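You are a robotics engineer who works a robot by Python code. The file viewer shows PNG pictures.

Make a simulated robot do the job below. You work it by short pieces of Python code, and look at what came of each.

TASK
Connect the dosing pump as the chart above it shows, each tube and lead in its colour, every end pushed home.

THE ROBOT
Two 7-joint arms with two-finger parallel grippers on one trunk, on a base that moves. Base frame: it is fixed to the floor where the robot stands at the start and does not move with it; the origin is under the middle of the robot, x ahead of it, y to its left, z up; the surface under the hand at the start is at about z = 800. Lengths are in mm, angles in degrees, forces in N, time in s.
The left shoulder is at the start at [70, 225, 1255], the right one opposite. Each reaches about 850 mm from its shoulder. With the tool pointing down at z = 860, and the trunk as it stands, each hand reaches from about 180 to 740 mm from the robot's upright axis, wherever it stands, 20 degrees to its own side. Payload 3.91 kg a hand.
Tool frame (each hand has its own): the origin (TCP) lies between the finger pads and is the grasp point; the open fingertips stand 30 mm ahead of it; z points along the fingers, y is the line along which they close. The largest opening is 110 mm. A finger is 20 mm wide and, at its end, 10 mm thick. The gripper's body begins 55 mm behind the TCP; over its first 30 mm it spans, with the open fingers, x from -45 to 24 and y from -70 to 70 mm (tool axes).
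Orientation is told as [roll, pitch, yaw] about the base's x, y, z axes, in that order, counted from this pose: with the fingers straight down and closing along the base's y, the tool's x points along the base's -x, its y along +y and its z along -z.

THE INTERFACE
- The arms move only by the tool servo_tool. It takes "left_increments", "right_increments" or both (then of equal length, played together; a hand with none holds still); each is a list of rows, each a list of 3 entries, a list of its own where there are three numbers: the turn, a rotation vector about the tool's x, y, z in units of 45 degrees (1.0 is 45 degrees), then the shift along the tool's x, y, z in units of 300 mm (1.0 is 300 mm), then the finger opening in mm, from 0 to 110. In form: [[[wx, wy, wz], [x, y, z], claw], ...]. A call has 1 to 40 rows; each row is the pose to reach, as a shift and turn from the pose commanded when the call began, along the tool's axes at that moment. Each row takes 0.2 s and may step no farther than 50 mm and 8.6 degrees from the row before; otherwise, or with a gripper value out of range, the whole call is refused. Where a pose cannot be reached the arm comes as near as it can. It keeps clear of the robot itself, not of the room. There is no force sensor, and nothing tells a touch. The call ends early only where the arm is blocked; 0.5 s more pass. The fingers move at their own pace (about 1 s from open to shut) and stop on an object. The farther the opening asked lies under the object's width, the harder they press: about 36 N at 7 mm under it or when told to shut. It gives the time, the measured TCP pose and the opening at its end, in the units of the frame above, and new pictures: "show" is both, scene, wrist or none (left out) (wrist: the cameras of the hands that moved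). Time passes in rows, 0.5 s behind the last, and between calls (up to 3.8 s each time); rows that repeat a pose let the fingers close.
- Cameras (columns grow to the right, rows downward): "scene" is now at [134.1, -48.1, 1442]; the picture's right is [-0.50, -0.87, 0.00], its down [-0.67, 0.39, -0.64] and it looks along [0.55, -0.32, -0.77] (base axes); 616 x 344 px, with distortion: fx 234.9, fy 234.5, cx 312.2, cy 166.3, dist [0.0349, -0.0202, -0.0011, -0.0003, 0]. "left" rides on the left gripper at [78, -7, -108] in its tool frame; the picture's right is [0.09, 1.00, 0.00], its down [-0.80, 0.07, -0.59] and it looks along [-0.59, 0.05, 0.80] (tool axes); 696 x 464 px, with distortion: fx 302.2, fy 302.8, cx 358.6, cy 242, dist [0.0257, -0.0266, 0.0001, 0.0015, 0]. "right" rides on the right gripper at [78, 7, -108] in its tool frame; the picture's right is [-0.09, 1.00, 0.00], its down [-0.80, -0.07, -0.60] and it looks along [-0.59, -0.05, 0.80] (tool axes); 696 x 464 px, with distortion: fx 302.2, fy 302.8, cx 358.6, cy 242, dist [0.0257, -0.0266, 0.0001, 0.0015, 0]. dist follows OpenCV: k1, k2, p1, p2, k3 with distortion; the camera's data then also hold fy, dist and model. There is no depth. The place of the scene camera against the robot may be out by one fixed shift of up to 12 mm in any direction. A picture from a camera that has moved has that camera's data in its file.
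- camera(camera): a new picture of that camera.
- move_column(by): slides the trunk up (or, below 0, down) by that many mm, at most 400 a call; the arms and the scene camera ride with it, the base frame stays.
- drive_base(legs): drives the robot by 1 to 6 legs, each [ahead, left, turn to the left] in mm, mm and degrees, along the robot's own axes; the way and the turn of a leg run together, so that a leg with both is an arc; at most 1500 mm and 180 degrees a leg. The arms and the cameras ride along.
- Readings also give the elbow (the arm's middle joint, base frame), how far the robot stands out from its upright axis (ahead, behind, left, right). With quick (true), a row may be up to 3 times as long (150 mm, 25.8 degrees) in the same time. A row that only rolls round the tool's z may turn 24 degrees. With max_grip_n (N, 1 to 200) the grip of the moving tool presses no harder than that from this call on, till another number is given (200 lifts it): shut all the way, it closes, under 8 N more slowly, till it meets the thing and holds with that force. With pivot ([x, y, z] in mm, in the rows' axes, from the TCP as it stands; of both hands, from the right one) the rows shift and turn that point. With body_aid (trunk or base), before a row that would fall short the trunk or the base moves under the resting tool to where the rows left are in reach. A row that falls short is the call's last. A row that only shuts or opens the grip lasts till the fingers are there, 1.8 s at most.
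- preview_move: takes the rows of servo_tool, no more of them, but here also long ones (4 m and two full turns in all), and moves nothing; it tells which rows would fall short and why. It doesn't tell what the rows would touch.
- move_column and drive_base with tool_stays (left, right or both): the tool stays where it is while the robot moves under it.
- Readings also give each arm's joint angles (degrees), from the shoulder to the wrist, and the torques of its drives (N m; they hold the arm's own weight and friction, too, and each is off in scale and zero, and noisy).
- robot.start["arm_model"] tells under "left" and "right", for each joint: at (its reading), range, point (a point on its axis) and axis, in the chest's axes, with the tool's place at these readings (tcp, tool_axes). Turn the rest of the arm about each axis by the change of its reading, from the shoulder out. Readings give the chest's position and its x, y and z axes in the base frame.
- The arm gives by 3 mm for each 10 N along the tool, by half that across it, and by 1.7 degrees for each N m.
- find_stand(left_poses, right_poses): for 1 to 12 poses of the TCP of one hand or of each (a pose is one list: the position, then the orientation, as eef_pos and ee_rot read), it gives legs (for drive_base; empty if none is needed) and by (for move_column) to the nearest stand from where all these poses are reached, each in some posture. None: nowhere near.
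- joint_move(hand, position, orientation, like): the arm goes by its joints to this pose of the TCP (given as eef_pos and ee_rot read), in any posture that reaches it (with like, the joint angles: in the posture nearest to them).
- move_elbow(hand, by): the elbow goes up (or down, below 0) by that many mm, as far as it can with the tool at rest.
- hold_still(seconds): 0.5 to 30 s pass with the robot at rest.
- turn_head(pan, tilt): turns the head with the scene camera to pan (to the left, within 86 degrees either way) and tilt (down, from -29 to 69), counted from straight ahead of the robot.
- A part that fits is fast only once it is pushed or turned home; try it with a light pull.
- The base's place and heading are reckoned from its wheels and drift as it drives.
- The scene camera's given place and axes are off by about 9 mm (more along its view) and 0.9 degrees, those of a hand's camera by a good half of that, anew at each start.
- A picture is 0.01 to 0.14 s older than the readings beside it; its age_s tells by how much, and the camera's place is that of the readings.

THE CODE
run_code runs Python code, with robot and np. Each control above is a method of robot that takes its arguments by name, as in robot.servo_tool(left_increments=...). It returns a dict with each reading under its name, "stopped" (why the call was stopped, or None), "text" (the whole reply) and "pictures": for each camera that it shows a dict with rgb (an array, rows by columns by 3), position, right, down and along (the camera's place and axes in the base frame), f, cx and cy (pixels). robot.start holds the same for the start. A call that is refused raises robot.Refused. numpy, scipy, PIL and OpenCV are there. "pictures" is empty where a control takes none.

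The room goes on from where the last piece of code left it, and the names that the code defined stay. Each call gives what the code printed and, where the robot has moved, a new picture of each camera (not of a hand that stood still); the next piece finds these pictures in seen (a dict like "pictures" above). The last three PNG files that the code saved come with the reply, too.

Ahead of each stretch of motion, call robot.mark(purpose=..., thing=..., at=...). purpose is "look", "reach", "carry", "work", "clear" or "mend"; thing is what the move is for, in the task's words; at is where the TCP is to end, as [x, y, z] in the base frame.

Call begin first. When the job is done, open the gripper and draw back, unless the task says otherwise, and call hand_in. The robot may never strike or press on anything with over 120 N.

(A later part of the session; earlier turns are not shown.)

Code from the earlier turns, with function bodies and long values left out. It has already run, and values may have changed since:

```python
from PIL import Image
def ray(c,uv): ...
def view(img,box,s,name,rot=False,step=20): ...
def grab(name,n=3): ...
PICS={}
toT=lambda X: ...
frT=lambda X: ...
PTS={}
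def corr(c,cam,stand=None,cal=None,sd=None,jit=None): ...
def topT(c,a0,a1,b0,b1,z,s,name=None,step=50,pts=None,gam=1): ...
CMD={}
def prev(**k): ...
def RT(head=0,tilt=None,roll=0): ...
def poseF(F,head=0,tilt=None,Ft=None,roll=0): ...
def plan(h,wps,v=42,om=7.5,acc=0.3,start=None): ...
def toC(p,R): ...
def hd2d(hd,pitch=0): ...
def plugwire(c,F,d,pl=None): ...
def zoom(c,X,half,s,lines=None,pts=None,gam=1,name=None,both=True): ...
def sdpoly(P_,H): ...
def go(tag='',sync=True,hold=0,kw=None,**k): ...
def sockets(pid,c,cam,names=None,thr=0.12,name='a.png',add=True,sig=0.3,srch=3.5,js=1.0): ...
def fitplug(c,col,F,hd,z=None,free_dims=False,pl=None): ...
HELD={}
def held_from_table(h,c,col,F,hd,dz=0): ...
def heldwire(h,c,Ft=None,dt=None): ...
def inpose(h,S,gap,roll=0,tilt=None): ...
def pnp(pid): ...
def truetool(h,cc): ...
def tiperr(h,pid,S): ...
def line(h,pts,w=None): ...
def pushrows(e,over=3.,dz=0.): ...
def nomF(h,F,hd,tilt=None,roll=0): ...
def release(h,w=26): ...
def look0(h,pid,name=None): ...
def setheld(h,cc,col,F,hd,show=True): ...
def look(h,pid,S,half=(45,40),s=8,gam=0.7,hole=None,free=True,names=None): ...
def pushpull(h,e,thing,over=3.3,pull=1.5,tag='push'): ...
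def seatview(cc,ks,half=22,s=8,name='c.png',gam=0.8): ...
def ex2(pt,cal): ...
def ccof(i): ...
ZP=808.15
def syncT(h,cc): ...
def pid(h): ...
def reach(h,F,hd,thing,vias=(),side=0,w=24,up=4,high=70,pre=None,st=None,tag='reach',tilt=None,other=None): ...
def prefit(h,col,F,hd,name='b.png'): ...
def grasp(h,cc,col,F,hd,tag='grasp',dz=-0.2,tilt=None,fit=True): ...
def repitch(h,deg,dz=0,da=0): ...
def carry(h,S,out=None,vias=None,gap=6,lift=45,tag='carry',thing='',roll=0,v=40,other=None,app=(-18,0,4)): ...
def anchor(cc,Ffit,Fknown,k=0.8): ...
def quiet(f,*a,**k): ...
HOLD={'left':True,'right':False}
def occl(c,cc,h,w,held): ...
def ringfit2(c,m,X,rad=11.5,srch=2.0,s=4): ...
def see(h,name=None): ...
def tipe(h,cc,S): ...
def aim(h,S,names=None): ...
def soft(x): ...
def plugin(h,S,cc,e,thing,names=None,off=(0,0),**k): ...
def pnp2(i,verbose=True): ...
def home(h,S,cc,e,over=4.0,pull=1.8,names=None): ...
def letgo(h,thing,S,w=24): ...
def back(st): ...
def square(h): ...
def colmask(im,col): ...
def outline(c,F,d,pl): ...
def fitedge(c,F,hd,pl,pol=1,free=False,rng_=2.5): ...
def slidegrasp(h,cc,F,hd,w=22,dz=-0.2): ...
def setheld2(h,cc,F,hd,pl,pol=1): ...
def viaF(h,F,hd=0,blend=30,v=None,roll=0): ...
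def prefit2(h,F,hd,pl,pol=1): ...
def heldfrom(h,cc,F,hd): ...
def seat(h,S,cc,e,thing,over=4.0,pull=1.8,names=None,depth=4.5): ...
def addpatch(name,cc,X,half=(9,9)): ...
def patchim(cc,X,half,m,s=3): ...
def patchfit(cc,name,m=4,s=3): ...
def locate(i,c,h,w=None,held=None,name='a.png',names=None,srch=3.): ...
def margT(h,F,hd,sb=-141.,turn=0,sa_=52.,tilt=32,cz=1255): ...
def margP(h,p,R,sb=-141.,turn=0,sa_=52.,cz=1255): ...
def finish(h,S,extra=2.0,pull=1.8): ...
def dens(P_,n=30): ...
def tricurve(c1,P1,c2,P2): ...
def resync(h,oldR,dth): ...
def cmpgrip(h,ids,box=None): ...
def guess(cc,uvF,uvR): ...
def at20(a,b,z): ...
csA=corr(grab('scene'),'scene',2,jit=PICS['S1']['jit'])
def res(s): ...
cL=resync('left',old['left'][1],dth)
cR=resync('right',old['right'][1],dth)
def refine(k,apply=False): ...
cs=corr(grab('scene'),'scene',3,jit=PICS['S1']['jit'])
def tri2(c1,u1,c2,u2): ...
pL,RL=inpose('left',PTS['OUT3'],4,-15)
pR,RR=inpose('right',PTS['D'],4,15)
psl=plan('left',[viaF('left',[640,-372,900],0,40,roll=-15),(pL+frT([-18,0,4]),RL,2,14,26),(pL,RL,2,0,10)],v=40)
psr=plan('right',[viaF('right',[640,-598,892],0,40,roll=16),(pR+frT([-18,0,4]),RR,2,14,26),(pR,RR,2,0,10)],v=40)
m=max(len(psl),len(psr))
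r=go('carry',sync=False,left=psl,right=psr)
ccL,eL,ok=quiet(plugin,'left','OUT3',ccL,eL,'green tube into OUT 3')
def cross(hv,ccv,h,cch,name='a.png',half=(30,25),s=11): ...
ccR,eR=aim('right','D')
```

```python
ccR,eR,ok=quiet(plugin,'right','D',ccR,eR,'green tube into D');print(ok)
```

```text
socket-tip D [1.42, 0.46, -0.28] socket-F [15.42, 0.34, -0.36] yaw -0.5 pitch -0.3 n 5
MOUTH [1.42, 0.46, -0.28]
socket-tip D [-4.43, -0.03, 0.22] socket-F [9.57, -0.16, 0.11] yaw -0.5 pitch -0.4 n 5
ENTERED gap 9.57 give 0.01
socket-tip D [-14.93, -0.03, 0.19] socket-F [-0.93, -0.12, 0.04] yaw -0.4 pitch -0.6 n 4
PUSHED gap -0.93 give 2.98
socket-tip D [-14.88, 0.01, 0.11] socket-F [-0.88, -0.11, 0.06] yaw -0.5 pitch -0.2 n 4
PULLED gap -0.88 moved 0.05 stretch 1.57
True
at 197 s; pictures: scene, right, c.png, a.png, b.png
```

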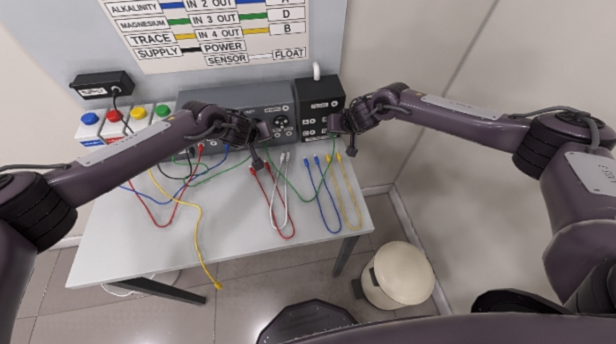

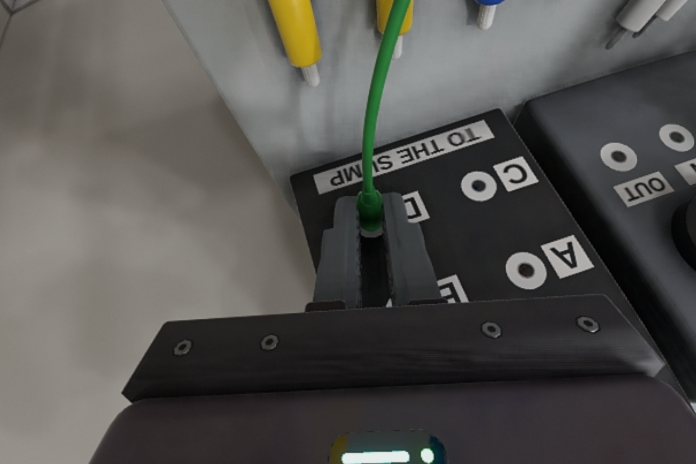

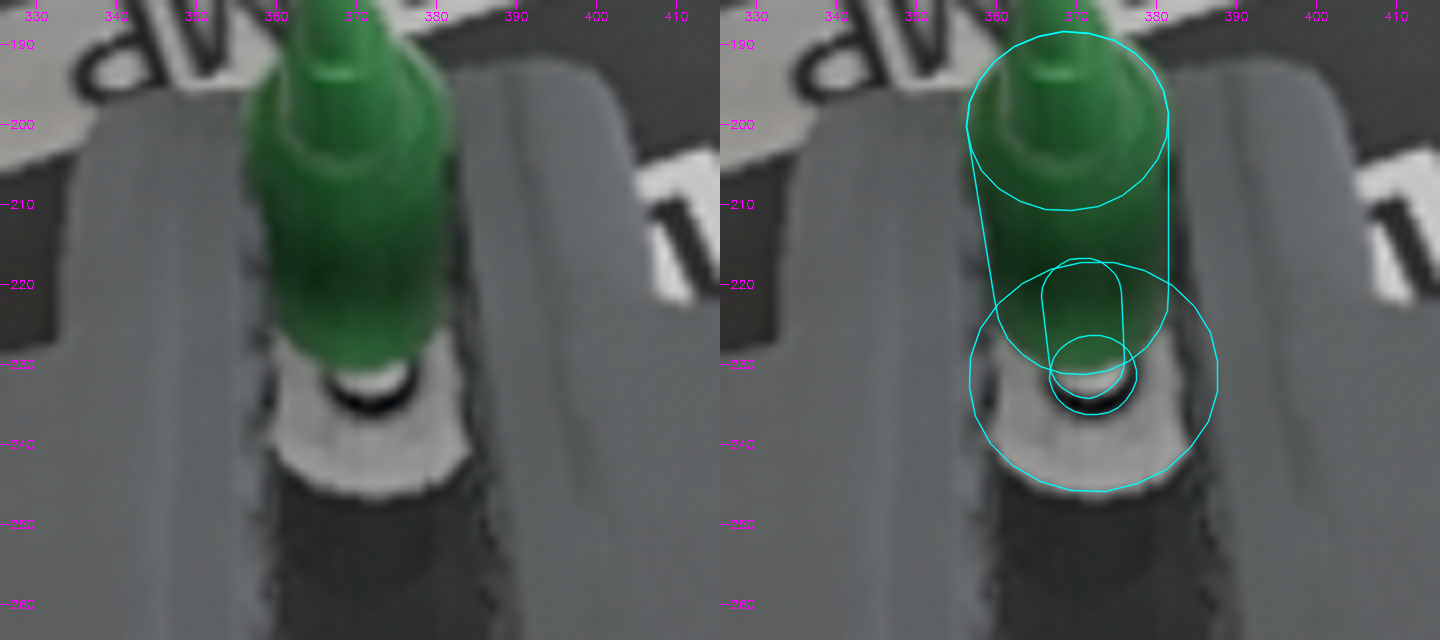

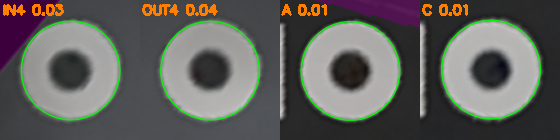

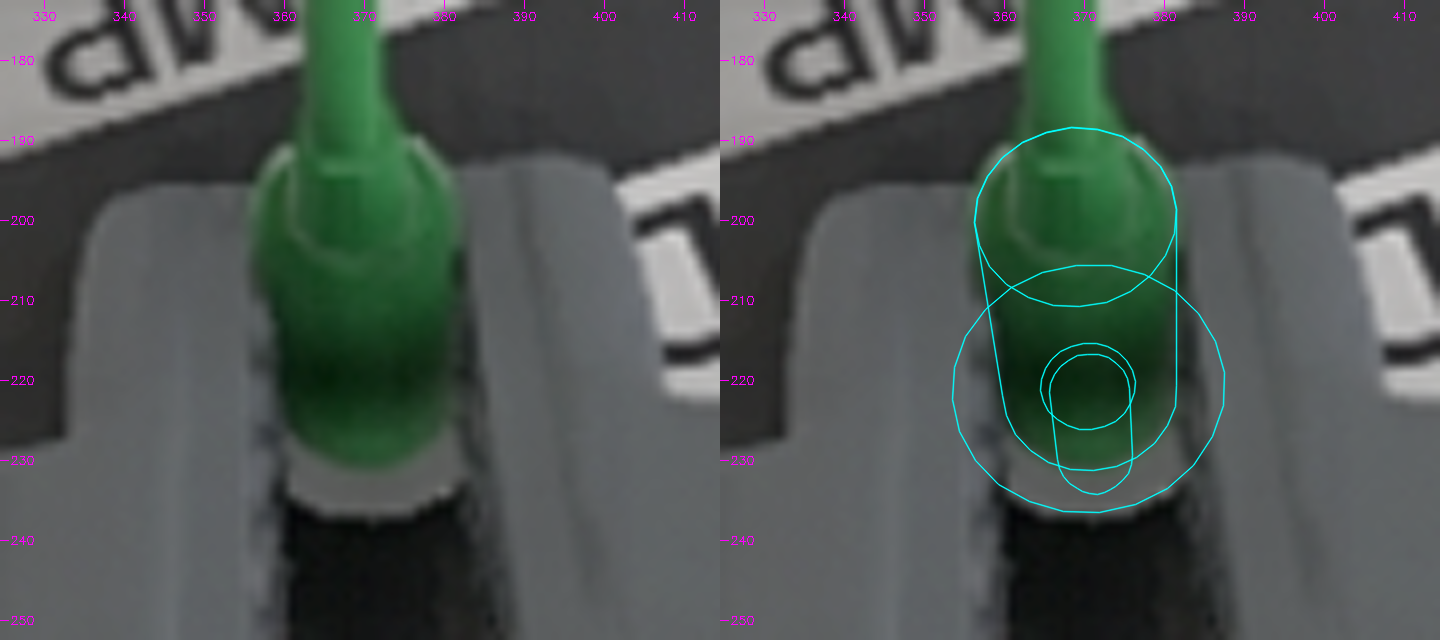

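```python
cs=corr(grab('scene'),'scene',3,jit=PICS['S1']['jit'])
topT(cs,380,760,-680,-130,806,2.4,'a.png')
c72=ccof('L72')
for nm,col,F,hd in[('R3','red',[660.5,-324,ZP],21),('R4','red',[674,-374,ZP],15)]:
    print(nm,[fitplug(c_,col,F,hd)[:3] for c_ in(c72,cL,ccof('R27'),ccof('R36'))])
c43=ccof('R43')
for nm,col,F,hd in[('B3','blue',[665,-504,ZP],3),('B4','blue',[668,-540,ZP],0),('Y3','yellow',[672,-580,ZP],0),('Y4','yellow',[672,-616,ZP],0)]:
    print(nm,[fitplug(c_,col,F,hd)[:3] for c_ in(c43,cR)])
view(cs['rgb'],(220,130,380,250),7,'b.png',step=10)
```

```text
R3 [(array([ 660.7, -323.6,  808.1]), 21.3, 0.072), (array([ 660.4, -323.6,  808.1]), 21.5, 0.054), (array([ 660.5, -323.6,  808.1]), 21.4, 0.061), (array([ 661. , -324.2,  808.1]), 20.0, 0.052)]
R4 [(array([ 673.1, -372.8,  808.1]), 14.9, 0.064), (array([ 672.9, -372.8,  808.1]), 15.0, 0.057), (array([ 673.4, -372.6,  808.1]), 15.3, 0.062), (array([ 673.3, -373.3,  808.1]), 13.6, 0.051)]
B3 [(array([ 664.5, -502. ,  808.1]), 5.1, 0.077), (array([ 664.5, -501.8,  808.1]), 5.5, 0.05)]
B4 [(array([ 667.7, -537.7,  808.1]), 5.2, 0.107), (array([ 667.8, -537.7,  808.1]), 5.5, 0.055)]
Y3 [(array([ 668.9, -576.5,  808.1]), 3.0, 0.324), (array([ 668.7, -577.1,  808.1]), 1.7, 0.057)]
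Y4 [(array([ 669.6, -613. ,  808.1]), 1.8, 0.073), (array([ 669.8, -612.9,  808.1]), 2.1, 0.059)]
at 197 s; pictures: a.png, b.png
```

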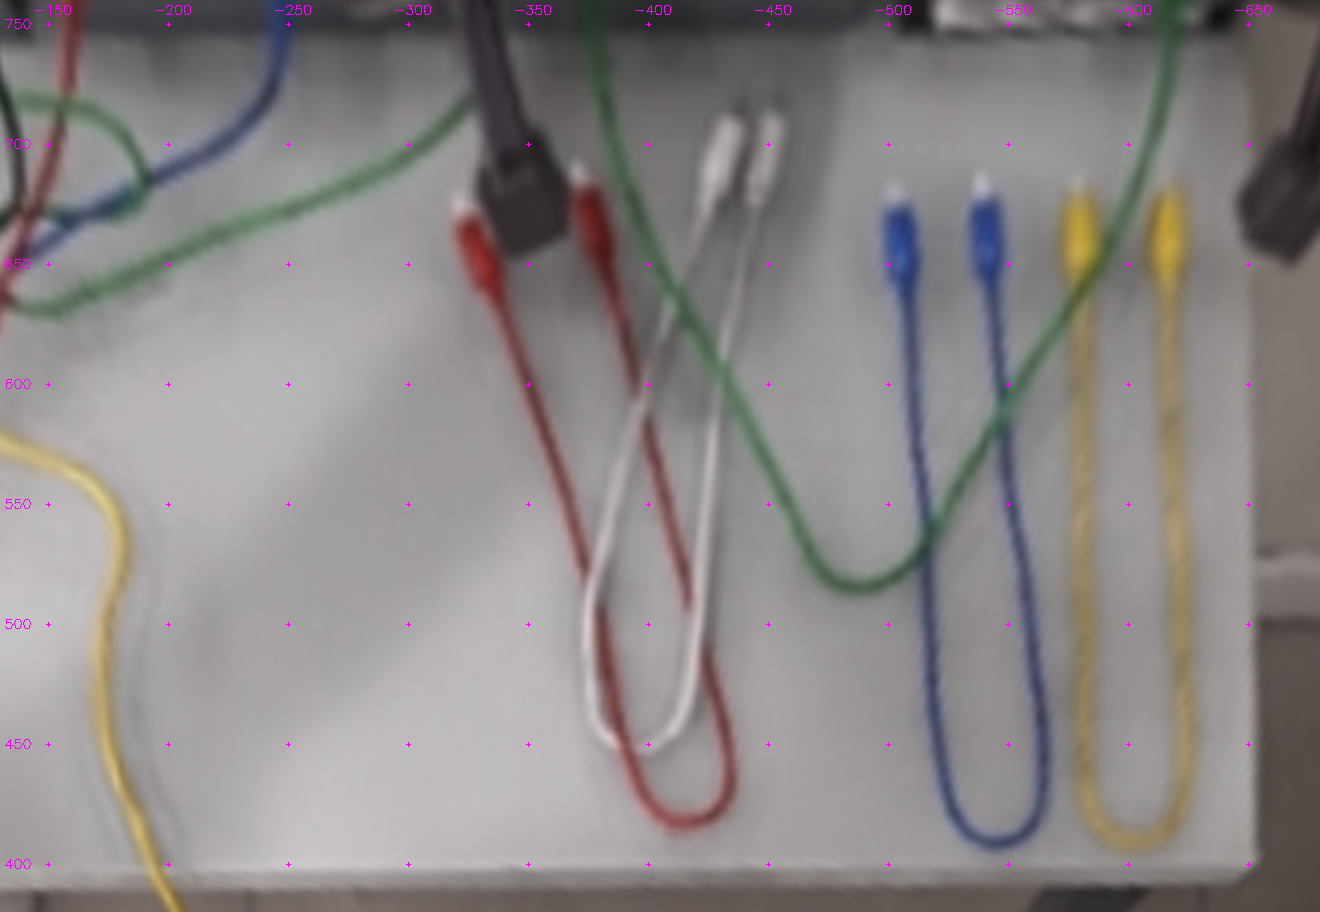

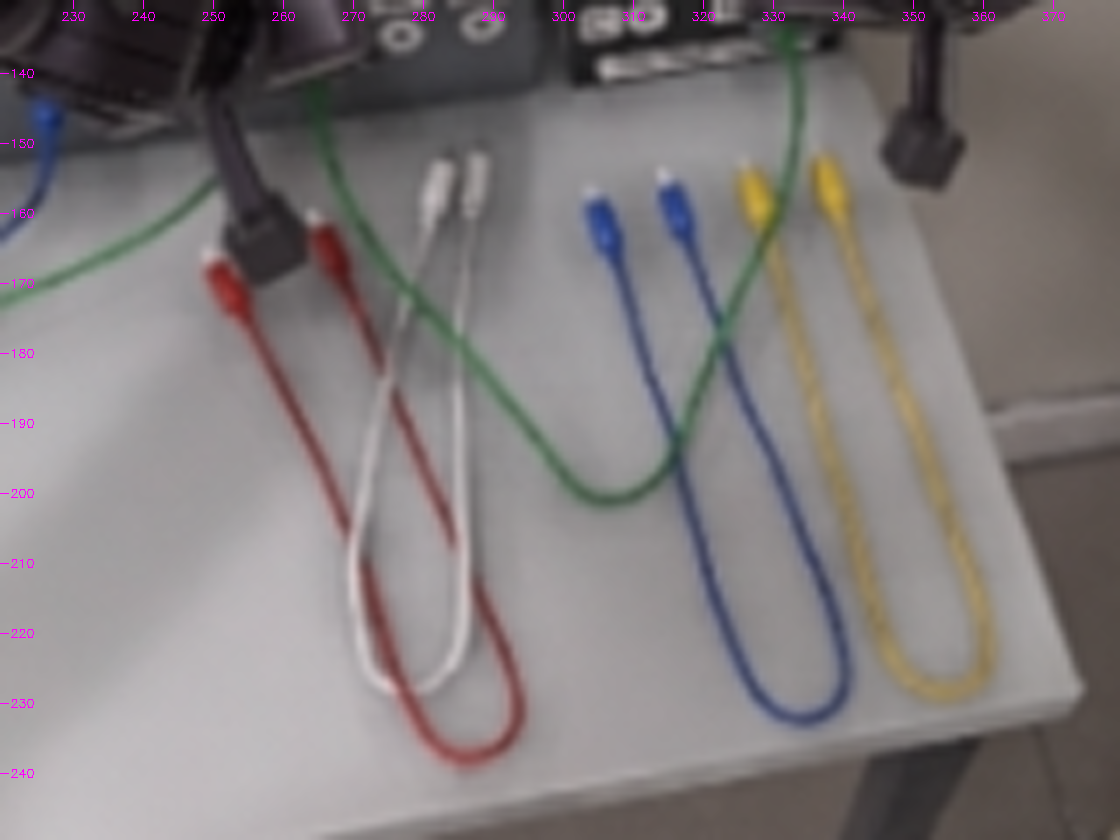

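```python
R3=np.array([660.6,-323.6,ZP]);R4=np.array([673.1,-372.8,ZP])
preL,stL=letgo('left','green tube','OUT3',w=22);preR,stR=letgo('right','green tube','D',w=22)
psr=preR+plan('right',[(stR[0]+frT([-20,-6,28]),stR[1],22,15,20),(frT([615,-560,935]),RT(12,32,5),22)],start=stR)
r=reach('left',R3,21.3,'red tube on the right, left plug',vias=[(stL[0]+frT([-20,6,28]),stL[1],22,15,20)],w=24,high=72,pre=preL,st=stL,other=dict(right=psr))
cR=see('right');cc,F,hd=prefit('left','red',R3,21.3)
```

```text
reach rows 11
stopped None t 200.5 chest z 1251.7
left tcpT [ 631.9 -338.2  835.9] act-cmd [-2.19, -4.24, -1.55] rot [-0.6, -0.17, -0.0] read-cam [ 0.3 -1.3 -1.2] w 23.7 q [64, 18, -87, 76, -63, -52, 155]
right tcpT [ 616.6 -565.1  932.5] act-cmd [1.56, -5.08, -2.49] rot [-0.03, 0.38, -0.38] read-cam [-0.3  1.4  1.1] w 22.4 q [71, 52, -84, 106, -55, -30, 124]
  | left joints allow a turn about the tool's z of: [360.0, -170.0]
  | right joints allow a turn about the tool's z of: [50.0, -320.0]
pnp R49 shift [-0.88, 2.99, 1.98] rot [0.06, -0.04, -0.08] {'OUT2': 0.11, 'IN3': 0.68, 'OUT3': 0.4, 'IN4': 0.05, 'OUT4': 0.18, 'A': 0.07, 'B': 0.06, 'C': 0.17, 'D': 0.1}
R49 true-cmd [1.79, 1.03, -0.39]
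pnp L77 shift [0.0, -0.36, -0.56] rot [0.01, 0.02, -0.0] {'OUT4': 0.0}
L77 true-cmd [-1.46, -1.32, -2.14]
plug (array([ 660.5, -324.6,  808.1]), 20.8, 0.079)
at 201 s; pictures: scene, right, left, b.png
```

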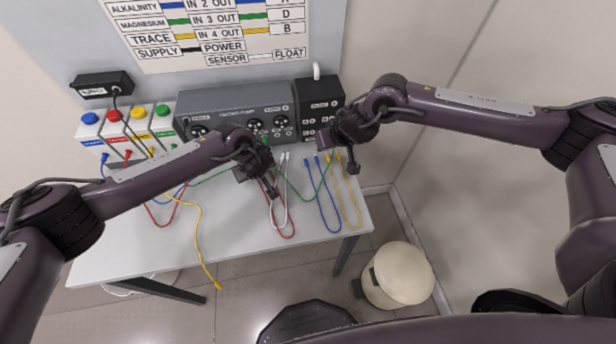

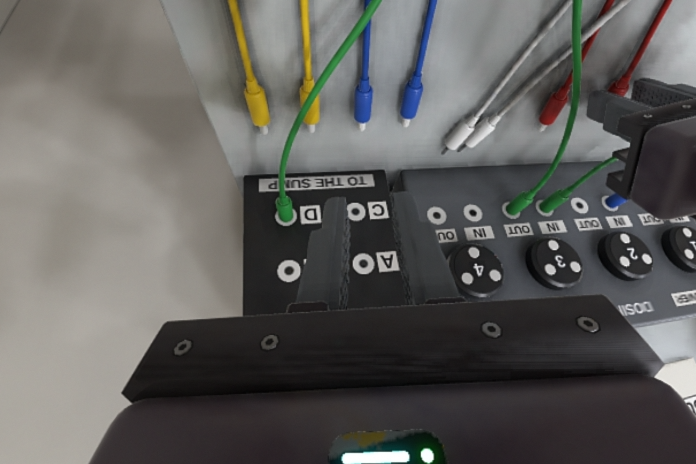

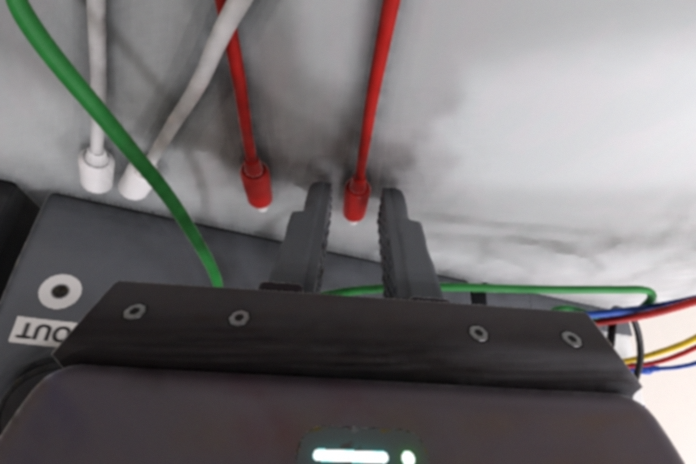

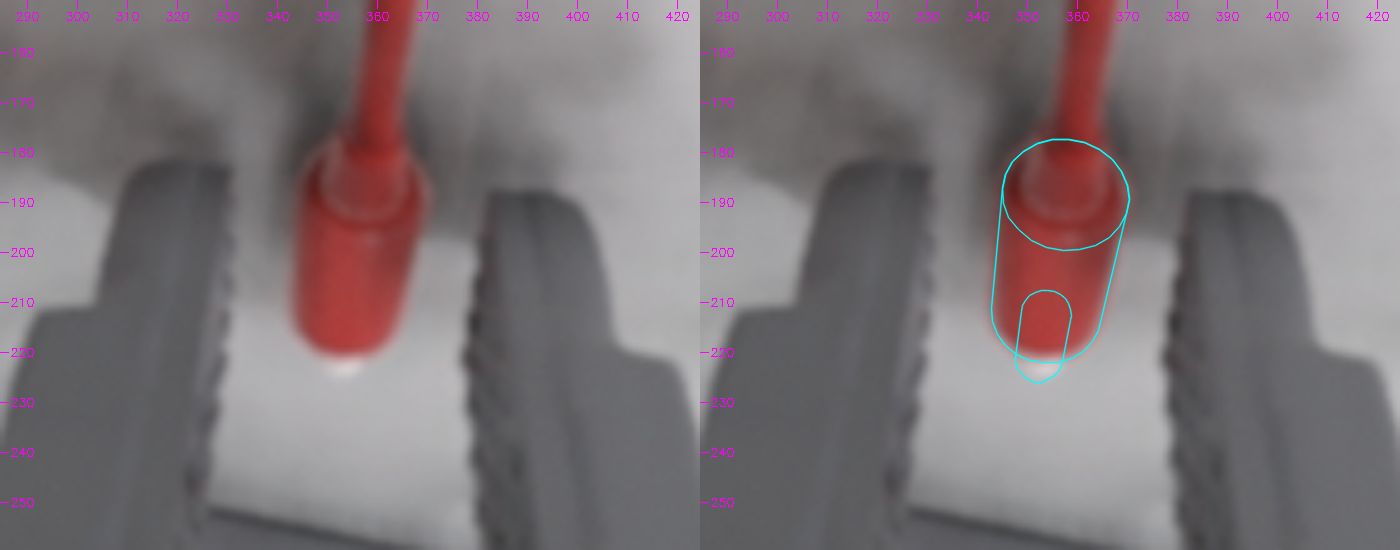

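```python
cc0=cc
cc=grasp('left',cc,'red',F,21.2,dz=-0.3);HOLD['left']=True
cmpgrip('left',['L13','L72'])
print('green');tricurve(cc0,[(215,275),(200,243),(175,205),(140,163),(100,115),(55,65),(15,5)],cR,[(528,195),(550,170),(570,135),(577,100),(577,50),(578,0)])
```

```text
grasp rows 4
stopped None t 201.9 chest z 1251.7
left tcpT [ 635.5 -336.5  834.1] act-cmd [1.48, -1.59, 0.95] rot [-0.48, -0.01, 0.01] read-cam [-1.  -1.8 -0.6] w 11.5 q [64, 18, -87, 75, -63, -52, 154]
  | left joints allow a turn about the tool's z of: [360.0, -170.0]
pnp L78 shift [-0.25, -1.56, 0.42] rot [-0.01, -0.02, -0.04] {'OUT4': 0.0}
L78 true-cmd [2.02, 0.03, 1.39]
held (array([ 662.6, -325.1,  808.1]), 20.4, 0.082) Ft [-10.   -0.3  37.3] dt [-0.849, -0.015, 0.528]
green
(215, 275) -> [ 670. -386.  853.] miss 0.2 [556. 160.]
(200, 243) -> [ 644. -393.  848.] miss 0.1 [571. 130.]
(175, 205) -> [ 627. -401.  842.] miss 0.2 [576. 106.]
(140, 163) -> [ 614. -410.  837.] miss 0.3 [577.  85.]
(100, 115) -> [ 602. -418.  833.] miss 0.4 [577.  63.]
(55, 65) -> [ 593. -425.  831.] miss 0.2 [577.  45.]
(15, 5) -> [ 583. -432.  827.] miss 0.1 [578.  23.]
at 202 s; pictures: scene, left, b.png, a.png
```

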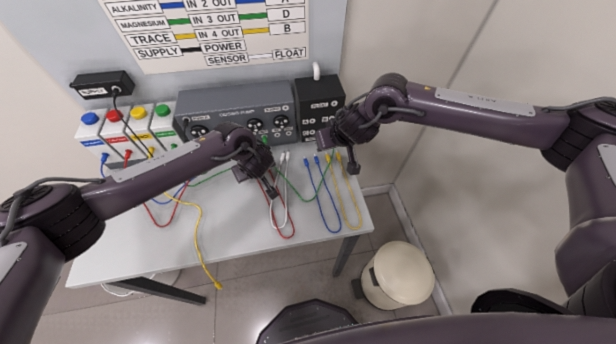

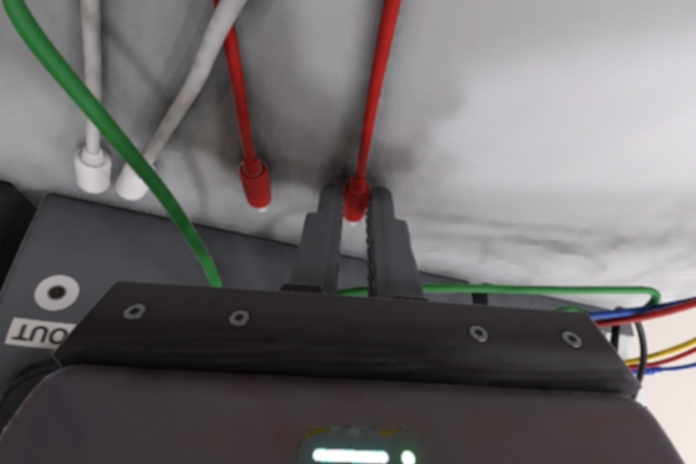

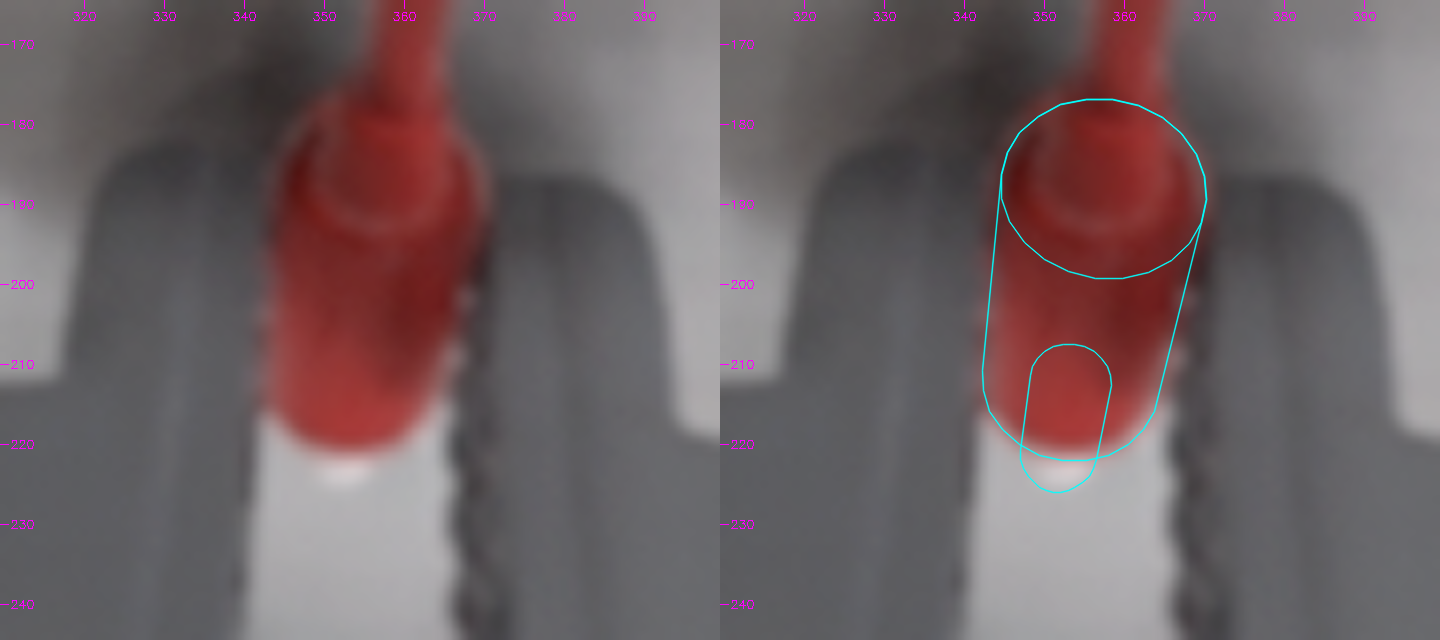

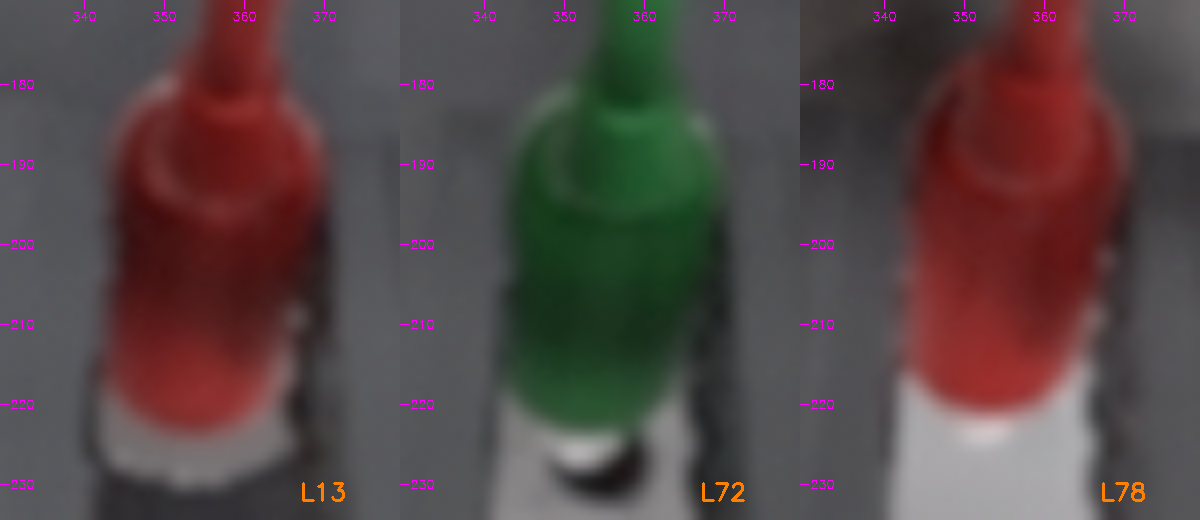

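```python
d=np.array([-0.845,-0.005,0.535]);HELD['left']=(np.array([-9.9,-0.2,37.5]),d/np.linalg.norm(d))
syncT('left',cc);syncT('right',cR);p0,R0_=CMD['left']
psl=plan('left',[(p0+frT([-14,6,50]),R0_,2,25,28),viaF('left',[612,-222,895],22,0,roll=-18)])
pg,Rg=poseF(R4,15);lat=hd2d(105)*20
psr=plan('right',[(pg+lat+frT([-8,-40,85]),Rg,22,25),(pg+lat+frT([-4,0,66]),Rg,22,0,24)])
psr=[(CMD['right'][0],CMD['right'][1],22)]*(len(psl)+2-len(psr))+psr
for a_,b_ in zip(psl+psl[-1:]*2,psr): print(toT(a_[0]),toT(b_[0]),round(np.linalg.norm(a_[0]-b_[0])))
robot.mark(purpose="reach",thing="red tube on the right, right plug (left hand holds the other aside)",at=pg.tolist())
r=go('aside',sync=False,left=psl,right=psr)
cL=see('left');cc,F,hd=prefit('right','red',R4,15)
```

```text
[ 633.6 -333.8  843.3] [ 616.8 -559.   934.6] 244
[ 628.  -331.4  863.2] [ 617.7 -550.   933.7] 230
[ 617.3 -315.6  887.9] [ 619.7 -529.4  931.6] 218
[ 603.7 -280.6  901.1] [ 622.9 -497.3  928.3] 219
[ 592.7 -251.6  910.9] [ 626.9 -457.5  924.3] 209
[ 585.6 -233.   917.3] [ 630.8 -417.9  920. ] 190
[ 582.5 -224.9  920. ] [ 633.8 -387.7  912. ] 171
[ 582.5 -224.9  920. ] [ 635.7 -369.   903.4] 154
[ 582.5 -224.9  920. ] [ 636.5 -360.8  899.5] 148
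aside rows 9
stopped None t 204.9 chest z 1251.4
left tcpT [ 581.9 -225.8  919.6] act-cmd [-0.63, -0.9, -0.48] rot [-0.47, -0.31, -0.21] read-cam [-0.2 -0.8 -1.7] w 11.5 q [60, 56, -78, 113, -50, -43, 150]
right tcpT [ 636.8 -364.   898.4] act-cmd [0.36, -3.18, -1.05] rot [-0.11, 0.03, -0.53] read-cam [1.  0.3 1.8] w 22.4 q [72, 13, -88, 79, -60, -41, 131]
  | left joints allow a turn about the tool's z of: [350.0, -170.0]
  | right joints allow a turn about the tool's z of: [170.0, -350.0]
pnp L79 shift [-0.93, 0.59, -1.03] rot [0.0, 0.06, 0.03] {'IN2': 0.35, 'OUT2': 0.18, 'IN3': 0.26}
L79 true-cmd [-1.03, 2.95, -1.62]
pnp R50 shift [-0.57, 1.74, 2.49] rot [0.05, 0.0, -0.19] {'MAG': 0.5, 'IN1': 0.49, 'OUT1': 0.08, 'IN3': 0.34, 'IN4': 0.07, 'OUT4': 0.04, 'A': 0.18, 'C': 0.13}
R50 true-cmd [0.67, 1.48, 1.47]
plug (array([ 679.4, -373.5,  808.1]), 13.2, 0.076)
at 205 s; pictures: scene, right, left, b.png
```

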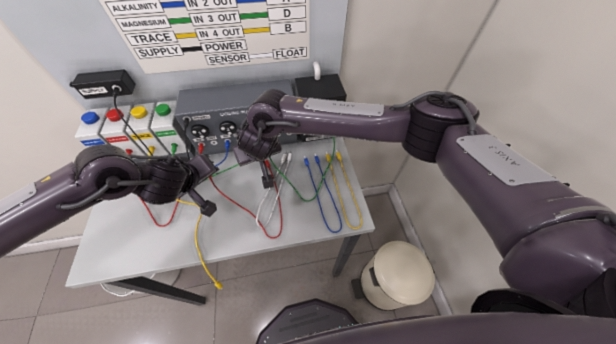

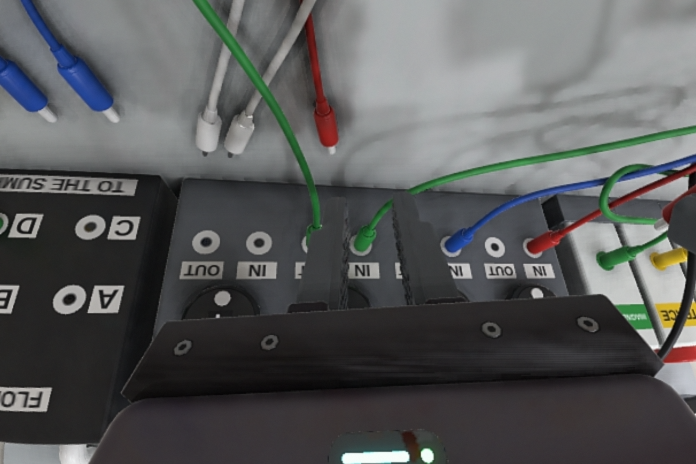

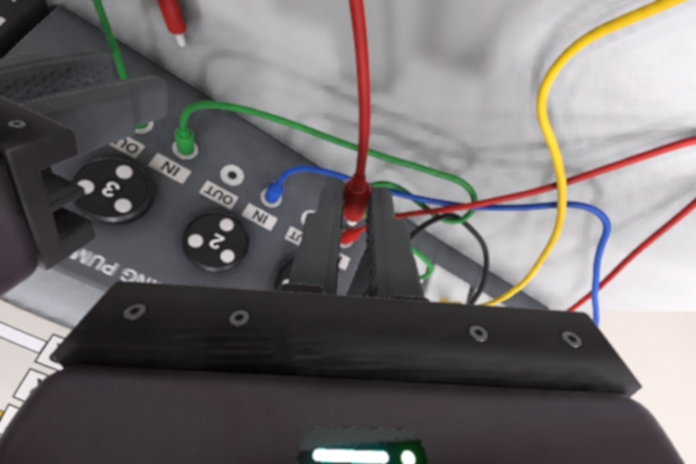

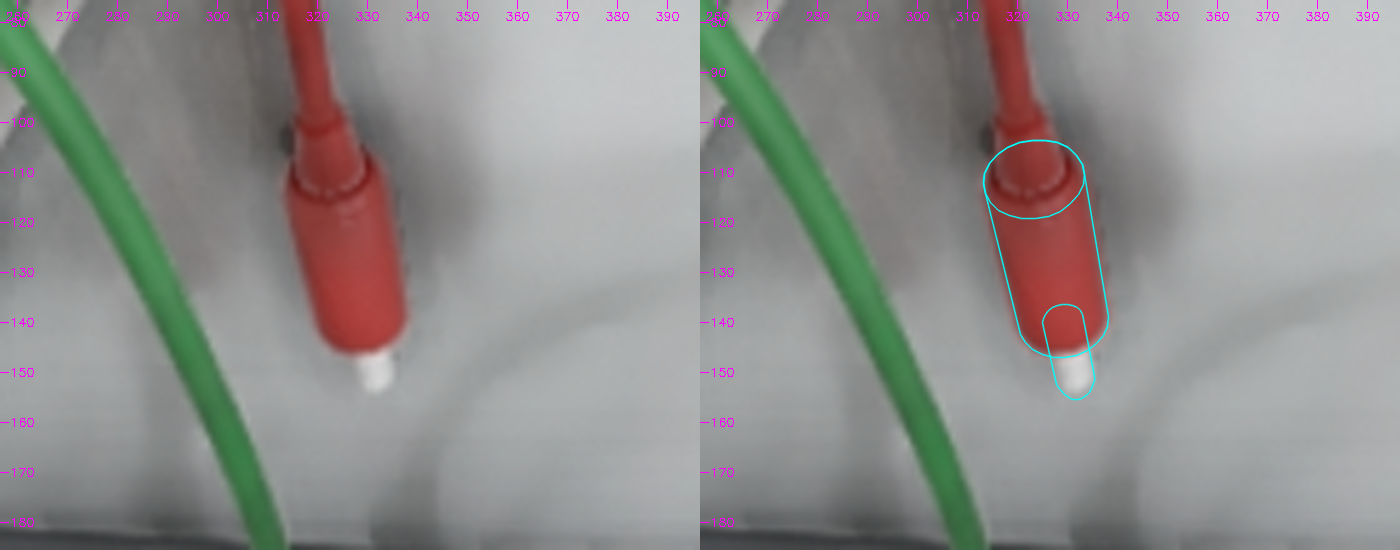

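```python
syncT('right',cc);F=np.array([679.0,-373.5,ZP]);hd=13.2;pg,Rg=poseF(F,hd);lat=hd2d(hd+90)*17
robot.mark(purpose="reach",thing="red tube on the right, right plug",at=pg.tolist())
r=go('reach',sync=False,right=plan('right',[(pg+lat+[0,0,19],Rg,22,8,24),(pg+[0,0,14],Rg,22,6,16),(pg+[0,0,4],Rg,22,0,12)]))
cc,F,hd=prefit('right','red',F,hd)
```

```text
reach rows 5
stopped None t 207.1 chest z 1254.4
right tcpT [ 652.2 -385.6  835.9] act-cmd [0.84, -5.61, -1.6] rot [-0.24, 0.22, -0.2] read-cam [ 1.1  0.8 -1. ] w 22.4 q [68, 13, -94, 72, -47, -39, 123]
  | right joints allow a turn about the tool's z of: [160.0, -340.0]
pnp R51 shift [-0.63, 1.95, 1.07] rot [0.05, -0.0, -0.16] {'MAG': 0.06, 'A': 0.09, 'C': 0.11}
R51 true-cmd [1.09, -0.66, -0.51]
plug (array([ 679.4, -373.5,  808.1]), 12.9, 0.079)
at 207 s; pictures: scene, right, b.png
```

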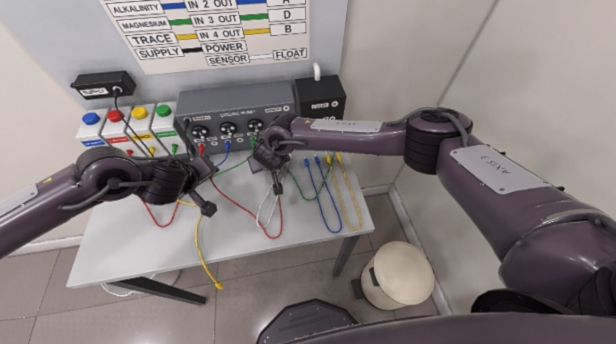

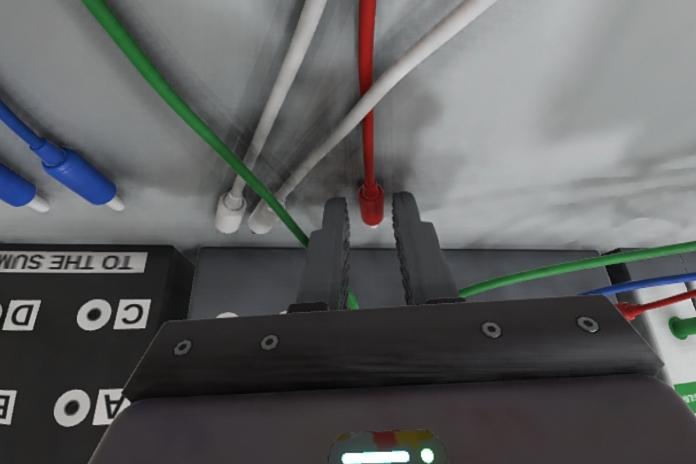

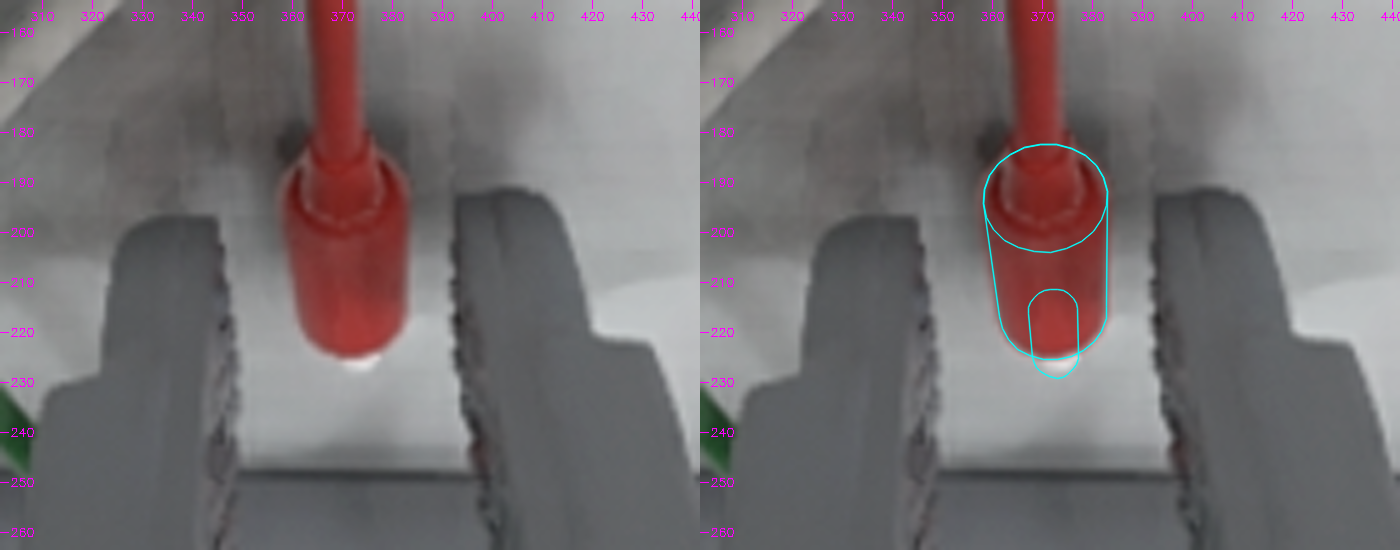

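```python
F=np.array([679.0,-373.5,ZP])
cc=grasp('right',cc,'red',F,13.0,dz=0.);HOLD['right']=True
cmpgrip('right',['R10','R45'])
```

```text
grasp rows 4
stopped None t 208.5 chest z 1254.4
right tcpT [ 650.6 -386.4  831.9] act-cmd [-0.74, -6.55, -1.62] rot [-0.13, 0.25, -0.49] read-cam [-0.6  1.1 -0.2] w 11.5 q [67, 13, -94, 72, -46, -39, 123]
  | right joints allow a turn about the tool's z of: [160.0, -340.0]
pnp R52 shift [-0.99, 2.32, 1.56] rot [0.11, -0.03, -0.12] {'MAG': 0.07, 'A': 0.09, 'C': 0.12}
R52 true-cmd [-0.84, -1.1, 0.04]
held (array([ 679.5, -374.8,  808.1]), 11.5, 0.093) Ft [-11.9  -0.2  37.2] dt [-0.85, -0.017, 0.527]
at 209 s; pictures: scene, right, b.png, a.png
```

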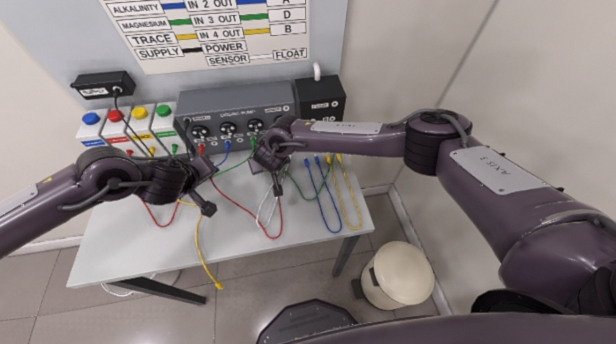

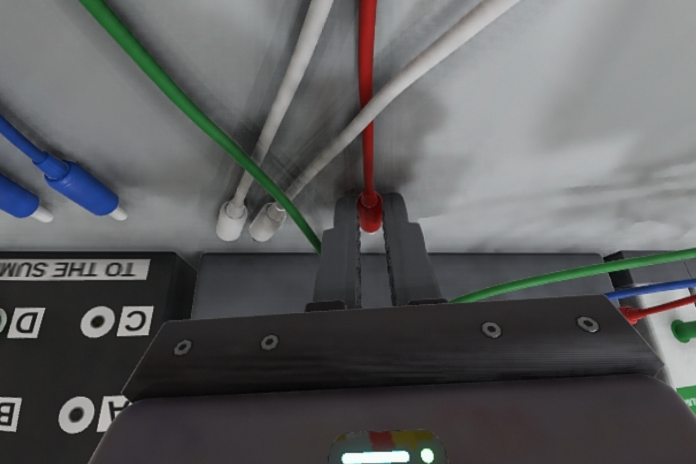

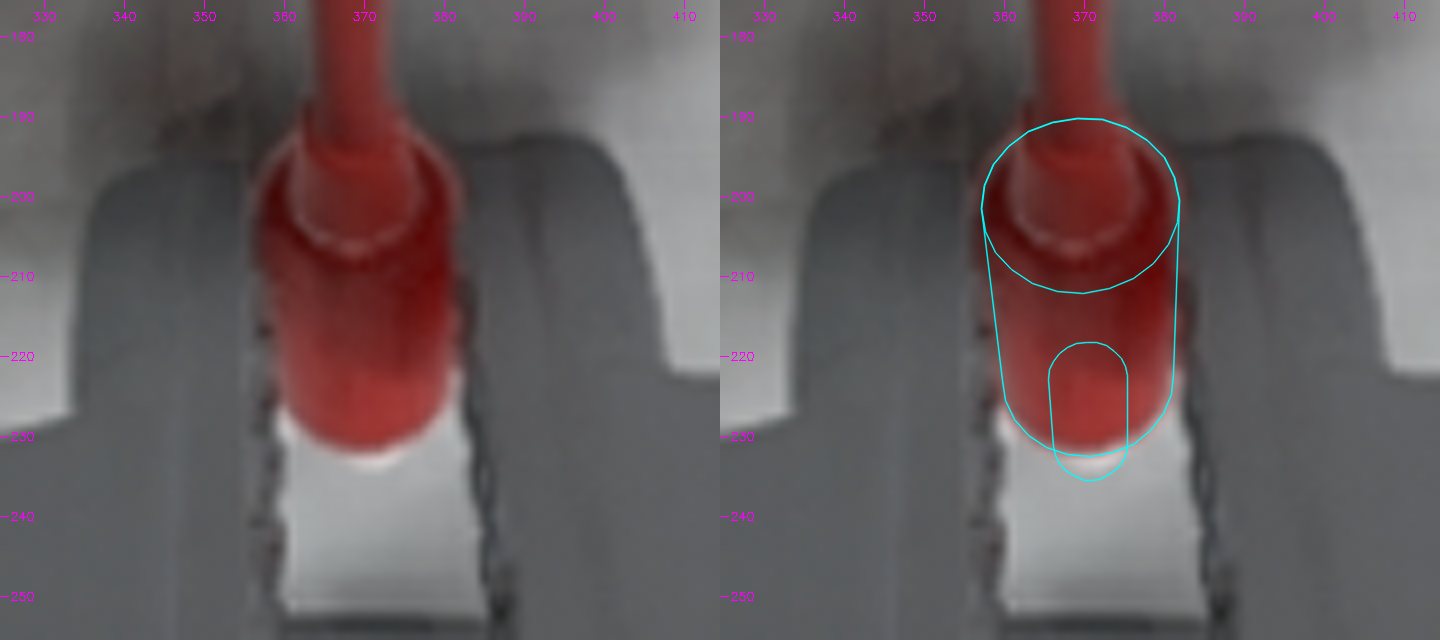

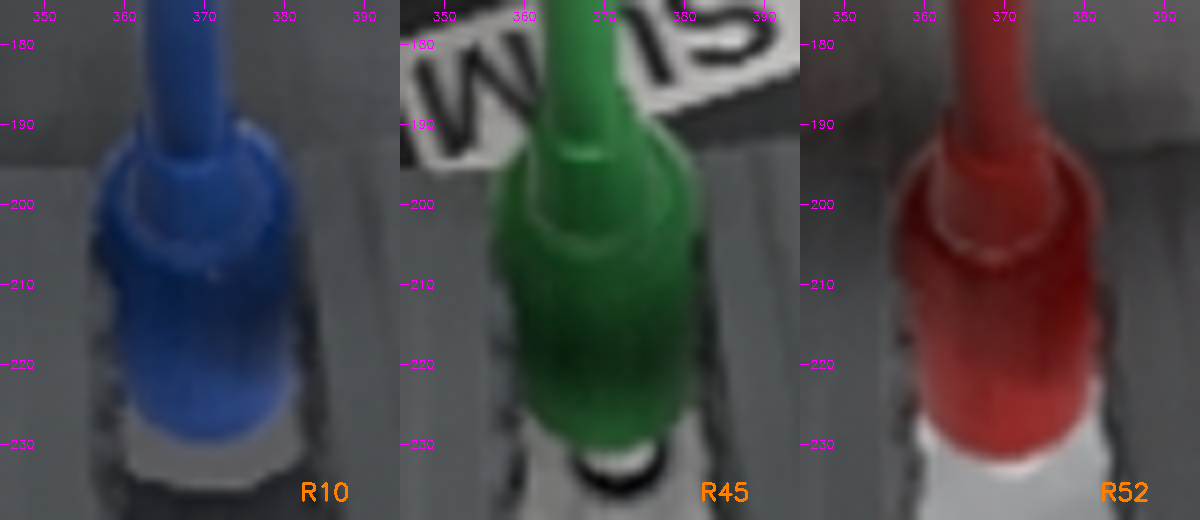

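```python
d=np.array([-0.843,0,0.538]);HELD['right']=(np.array([-10.7,0,36.0]),d/np.linalg.norm(d))
syncT('right',cc);cL=see('left');syncT('left',cL);p0,R0_=CMD['right']
pR,RR=inpose('right',PTS['C'],4,10);pL,RL=inpose('left',PTS['OUT1'],4,31)
psr=plan('right',[(p0+frT([-16,6,66]),R0_,2,20,24),viaF('right',[660,-470,880],4,30,v=30,roll=6),(pR+frT([-24,2,10]),RR,2,14,24),(pR,RR,2,0,10)],v=32)
psl=plan('left',[viaF('left',[645,-238,898],6,25,roll=24),(pL+frT([-18,-5,12]),RL,2,14,24),(pL,RL,2,0,10)],v=32)
psl=[(CMD['left'][0],CMD['left'][1],2)]*4+psl
m=max(len(psl),len(psr))
for a_,b_ in zip(psl+psl[-1:]*m,psr+psr[-1:]*(m-len(psr))): print(toT(a_[0]),toT(b_[0]),round(np.linalg.norm(a_[0]-b_[0])))
print(prev(left=psl+psl[-1:]*(m-len(psl)),right=psr+psr[-1:]*(m-len(psr)))['text'])
```

```text
pnp L80 shift [-1.53, 0.77, -0.9] rot [-0.0, 0.06, 0.01] {'IN2': 0.31, 'OUT2': 0.17, 'IN3': 0.23, 'OUT3': 0.16}
L80 true-cmd [-1.81, 3.09, -1.1]
[ 580.7 -221.8  918.9] [ 648.8 -380.4  840.5] 190
[ 580.7 -221.8  918.9] [ 645.  -378.9  856.3] 181
[ 580.7 -221.8  918.9] [ 639.5 -376.9  878.7] 171
[ 580.7 -221.8  918.9] [ 634.4 -387.   899.1] 175
[ 582.  -222.9  919.1] [ 633.4 -416.1  901.6] 201
[ 585.  -225.3  919.3] [ 632.6 -445.5  903. ] 226
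[ 589.7 -229.   919.7] [ 635.7 -473.1  902.2] 249
[ 595.6 -233.7  920.2] [ 644.6 -496.1  897.7] 268
[ 601.5 -238.4  920.7] [ 656.1 -515.8  891.6] 284
[ 608.3 -242.6  920.6] [ 667.7 -534.8  885.6] 300
[ 616.4 -246.   919.6] [ 680.  -542.9  879.9] 306
[ 627.6 -248.   916.7] [ 689.4 -543.9  876. ] 305
[ 646.7 -245.7  908.4] [ 695.8 -544.5  873.4] 305
[ 666.9 -241.7  898.8] [ 695.8 -544.5  873.4] 305
[ 681.5 -238.4  890.9] [ 695.8 -544.5  873.4] 307
[ 690.  -236.1  885.4] [ 695.8 -544.5  873.4] 309
[ 695.4 -234.6  881.8] [ 695.8 -544.5  873.4] 310
every row is in reach
at 209 s; pictures: scene
```

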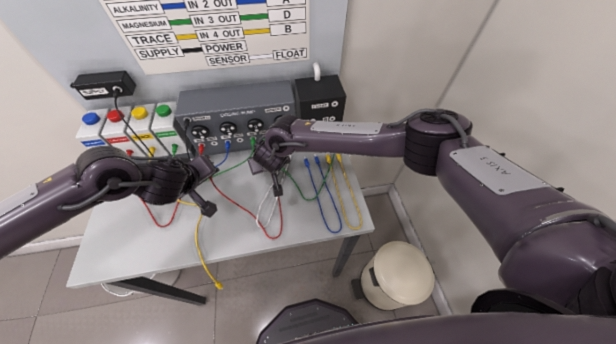

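```python
robot.mark(purpose="carry",thing="red tube to OUT 1 and C",at=pL.tolist())
r=go('carry',sync=False,left=psl,right=psr);print(r['stands out'])
ccR,eR=aim('right','C');Image.open('b.png').save('c.png')
ccL,eL=aim('left','OUT1')
```

```text
carry rows 17
stopped None t 213.0 chest z 1252.2
left tcpT [ 696.4 -239.3  882.5] act-cmd [1.02, -4.73, 0.7] rot [-0.43, 0.04, -0.01] read-cam [ 0.5 -0.6 -1.4] w 11.5 q [80, 16, -105, 67, -68, -46, 129]
right tcpT [ 693.5 -551.4  873.4] act-cmd [-2.23, -6.91, 0.07] rot [-0.22, 0.1, -0.2] read-cam [ 0.9  1.6 -0.9] w 11.4 q [68, 39, -88, 84, -43, -30, 125]
  | left joints allow a turn about the tool's z of: [320.0, -220.0]
  | right joints allow a turn about the tool's z of: [170.0, -330.0]
[671.0, 265.0, 365.0, 468.0]
pnp R53 shift [-0.05, 3.05, 0.75] rot [0.05, -0.03, -0.08] {'IN3': 0.65, 'IN4': 0.05, 'OUT4': 0.05, 'C': 0.24, 'D': 0.12}
socket-tip C [5.28, 0.69, -0.83] socket-F [19.28, 0.63, -0.85] yaw -0.2 pitch -0.1 n 5
pnp L81 shift [-0.05, -0.05, 0.1] rot [0.12, 0.06, -0.09] {'CALC': 0.49, 'IN1': 0.93, 'OUT1': 0.69, 'IN2': 0.68, 'OUT2': 0.39, 'SUPPLY': 0.08}
socket-tip OUT1 [2.41, 1.85, -0.66] socket-F [16.41, 1.79, -0.72] yaw -0.3 pitch -0.2 n 6
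at 213 s; pictures: scene, right, left, c.png, a.png, b.png
```

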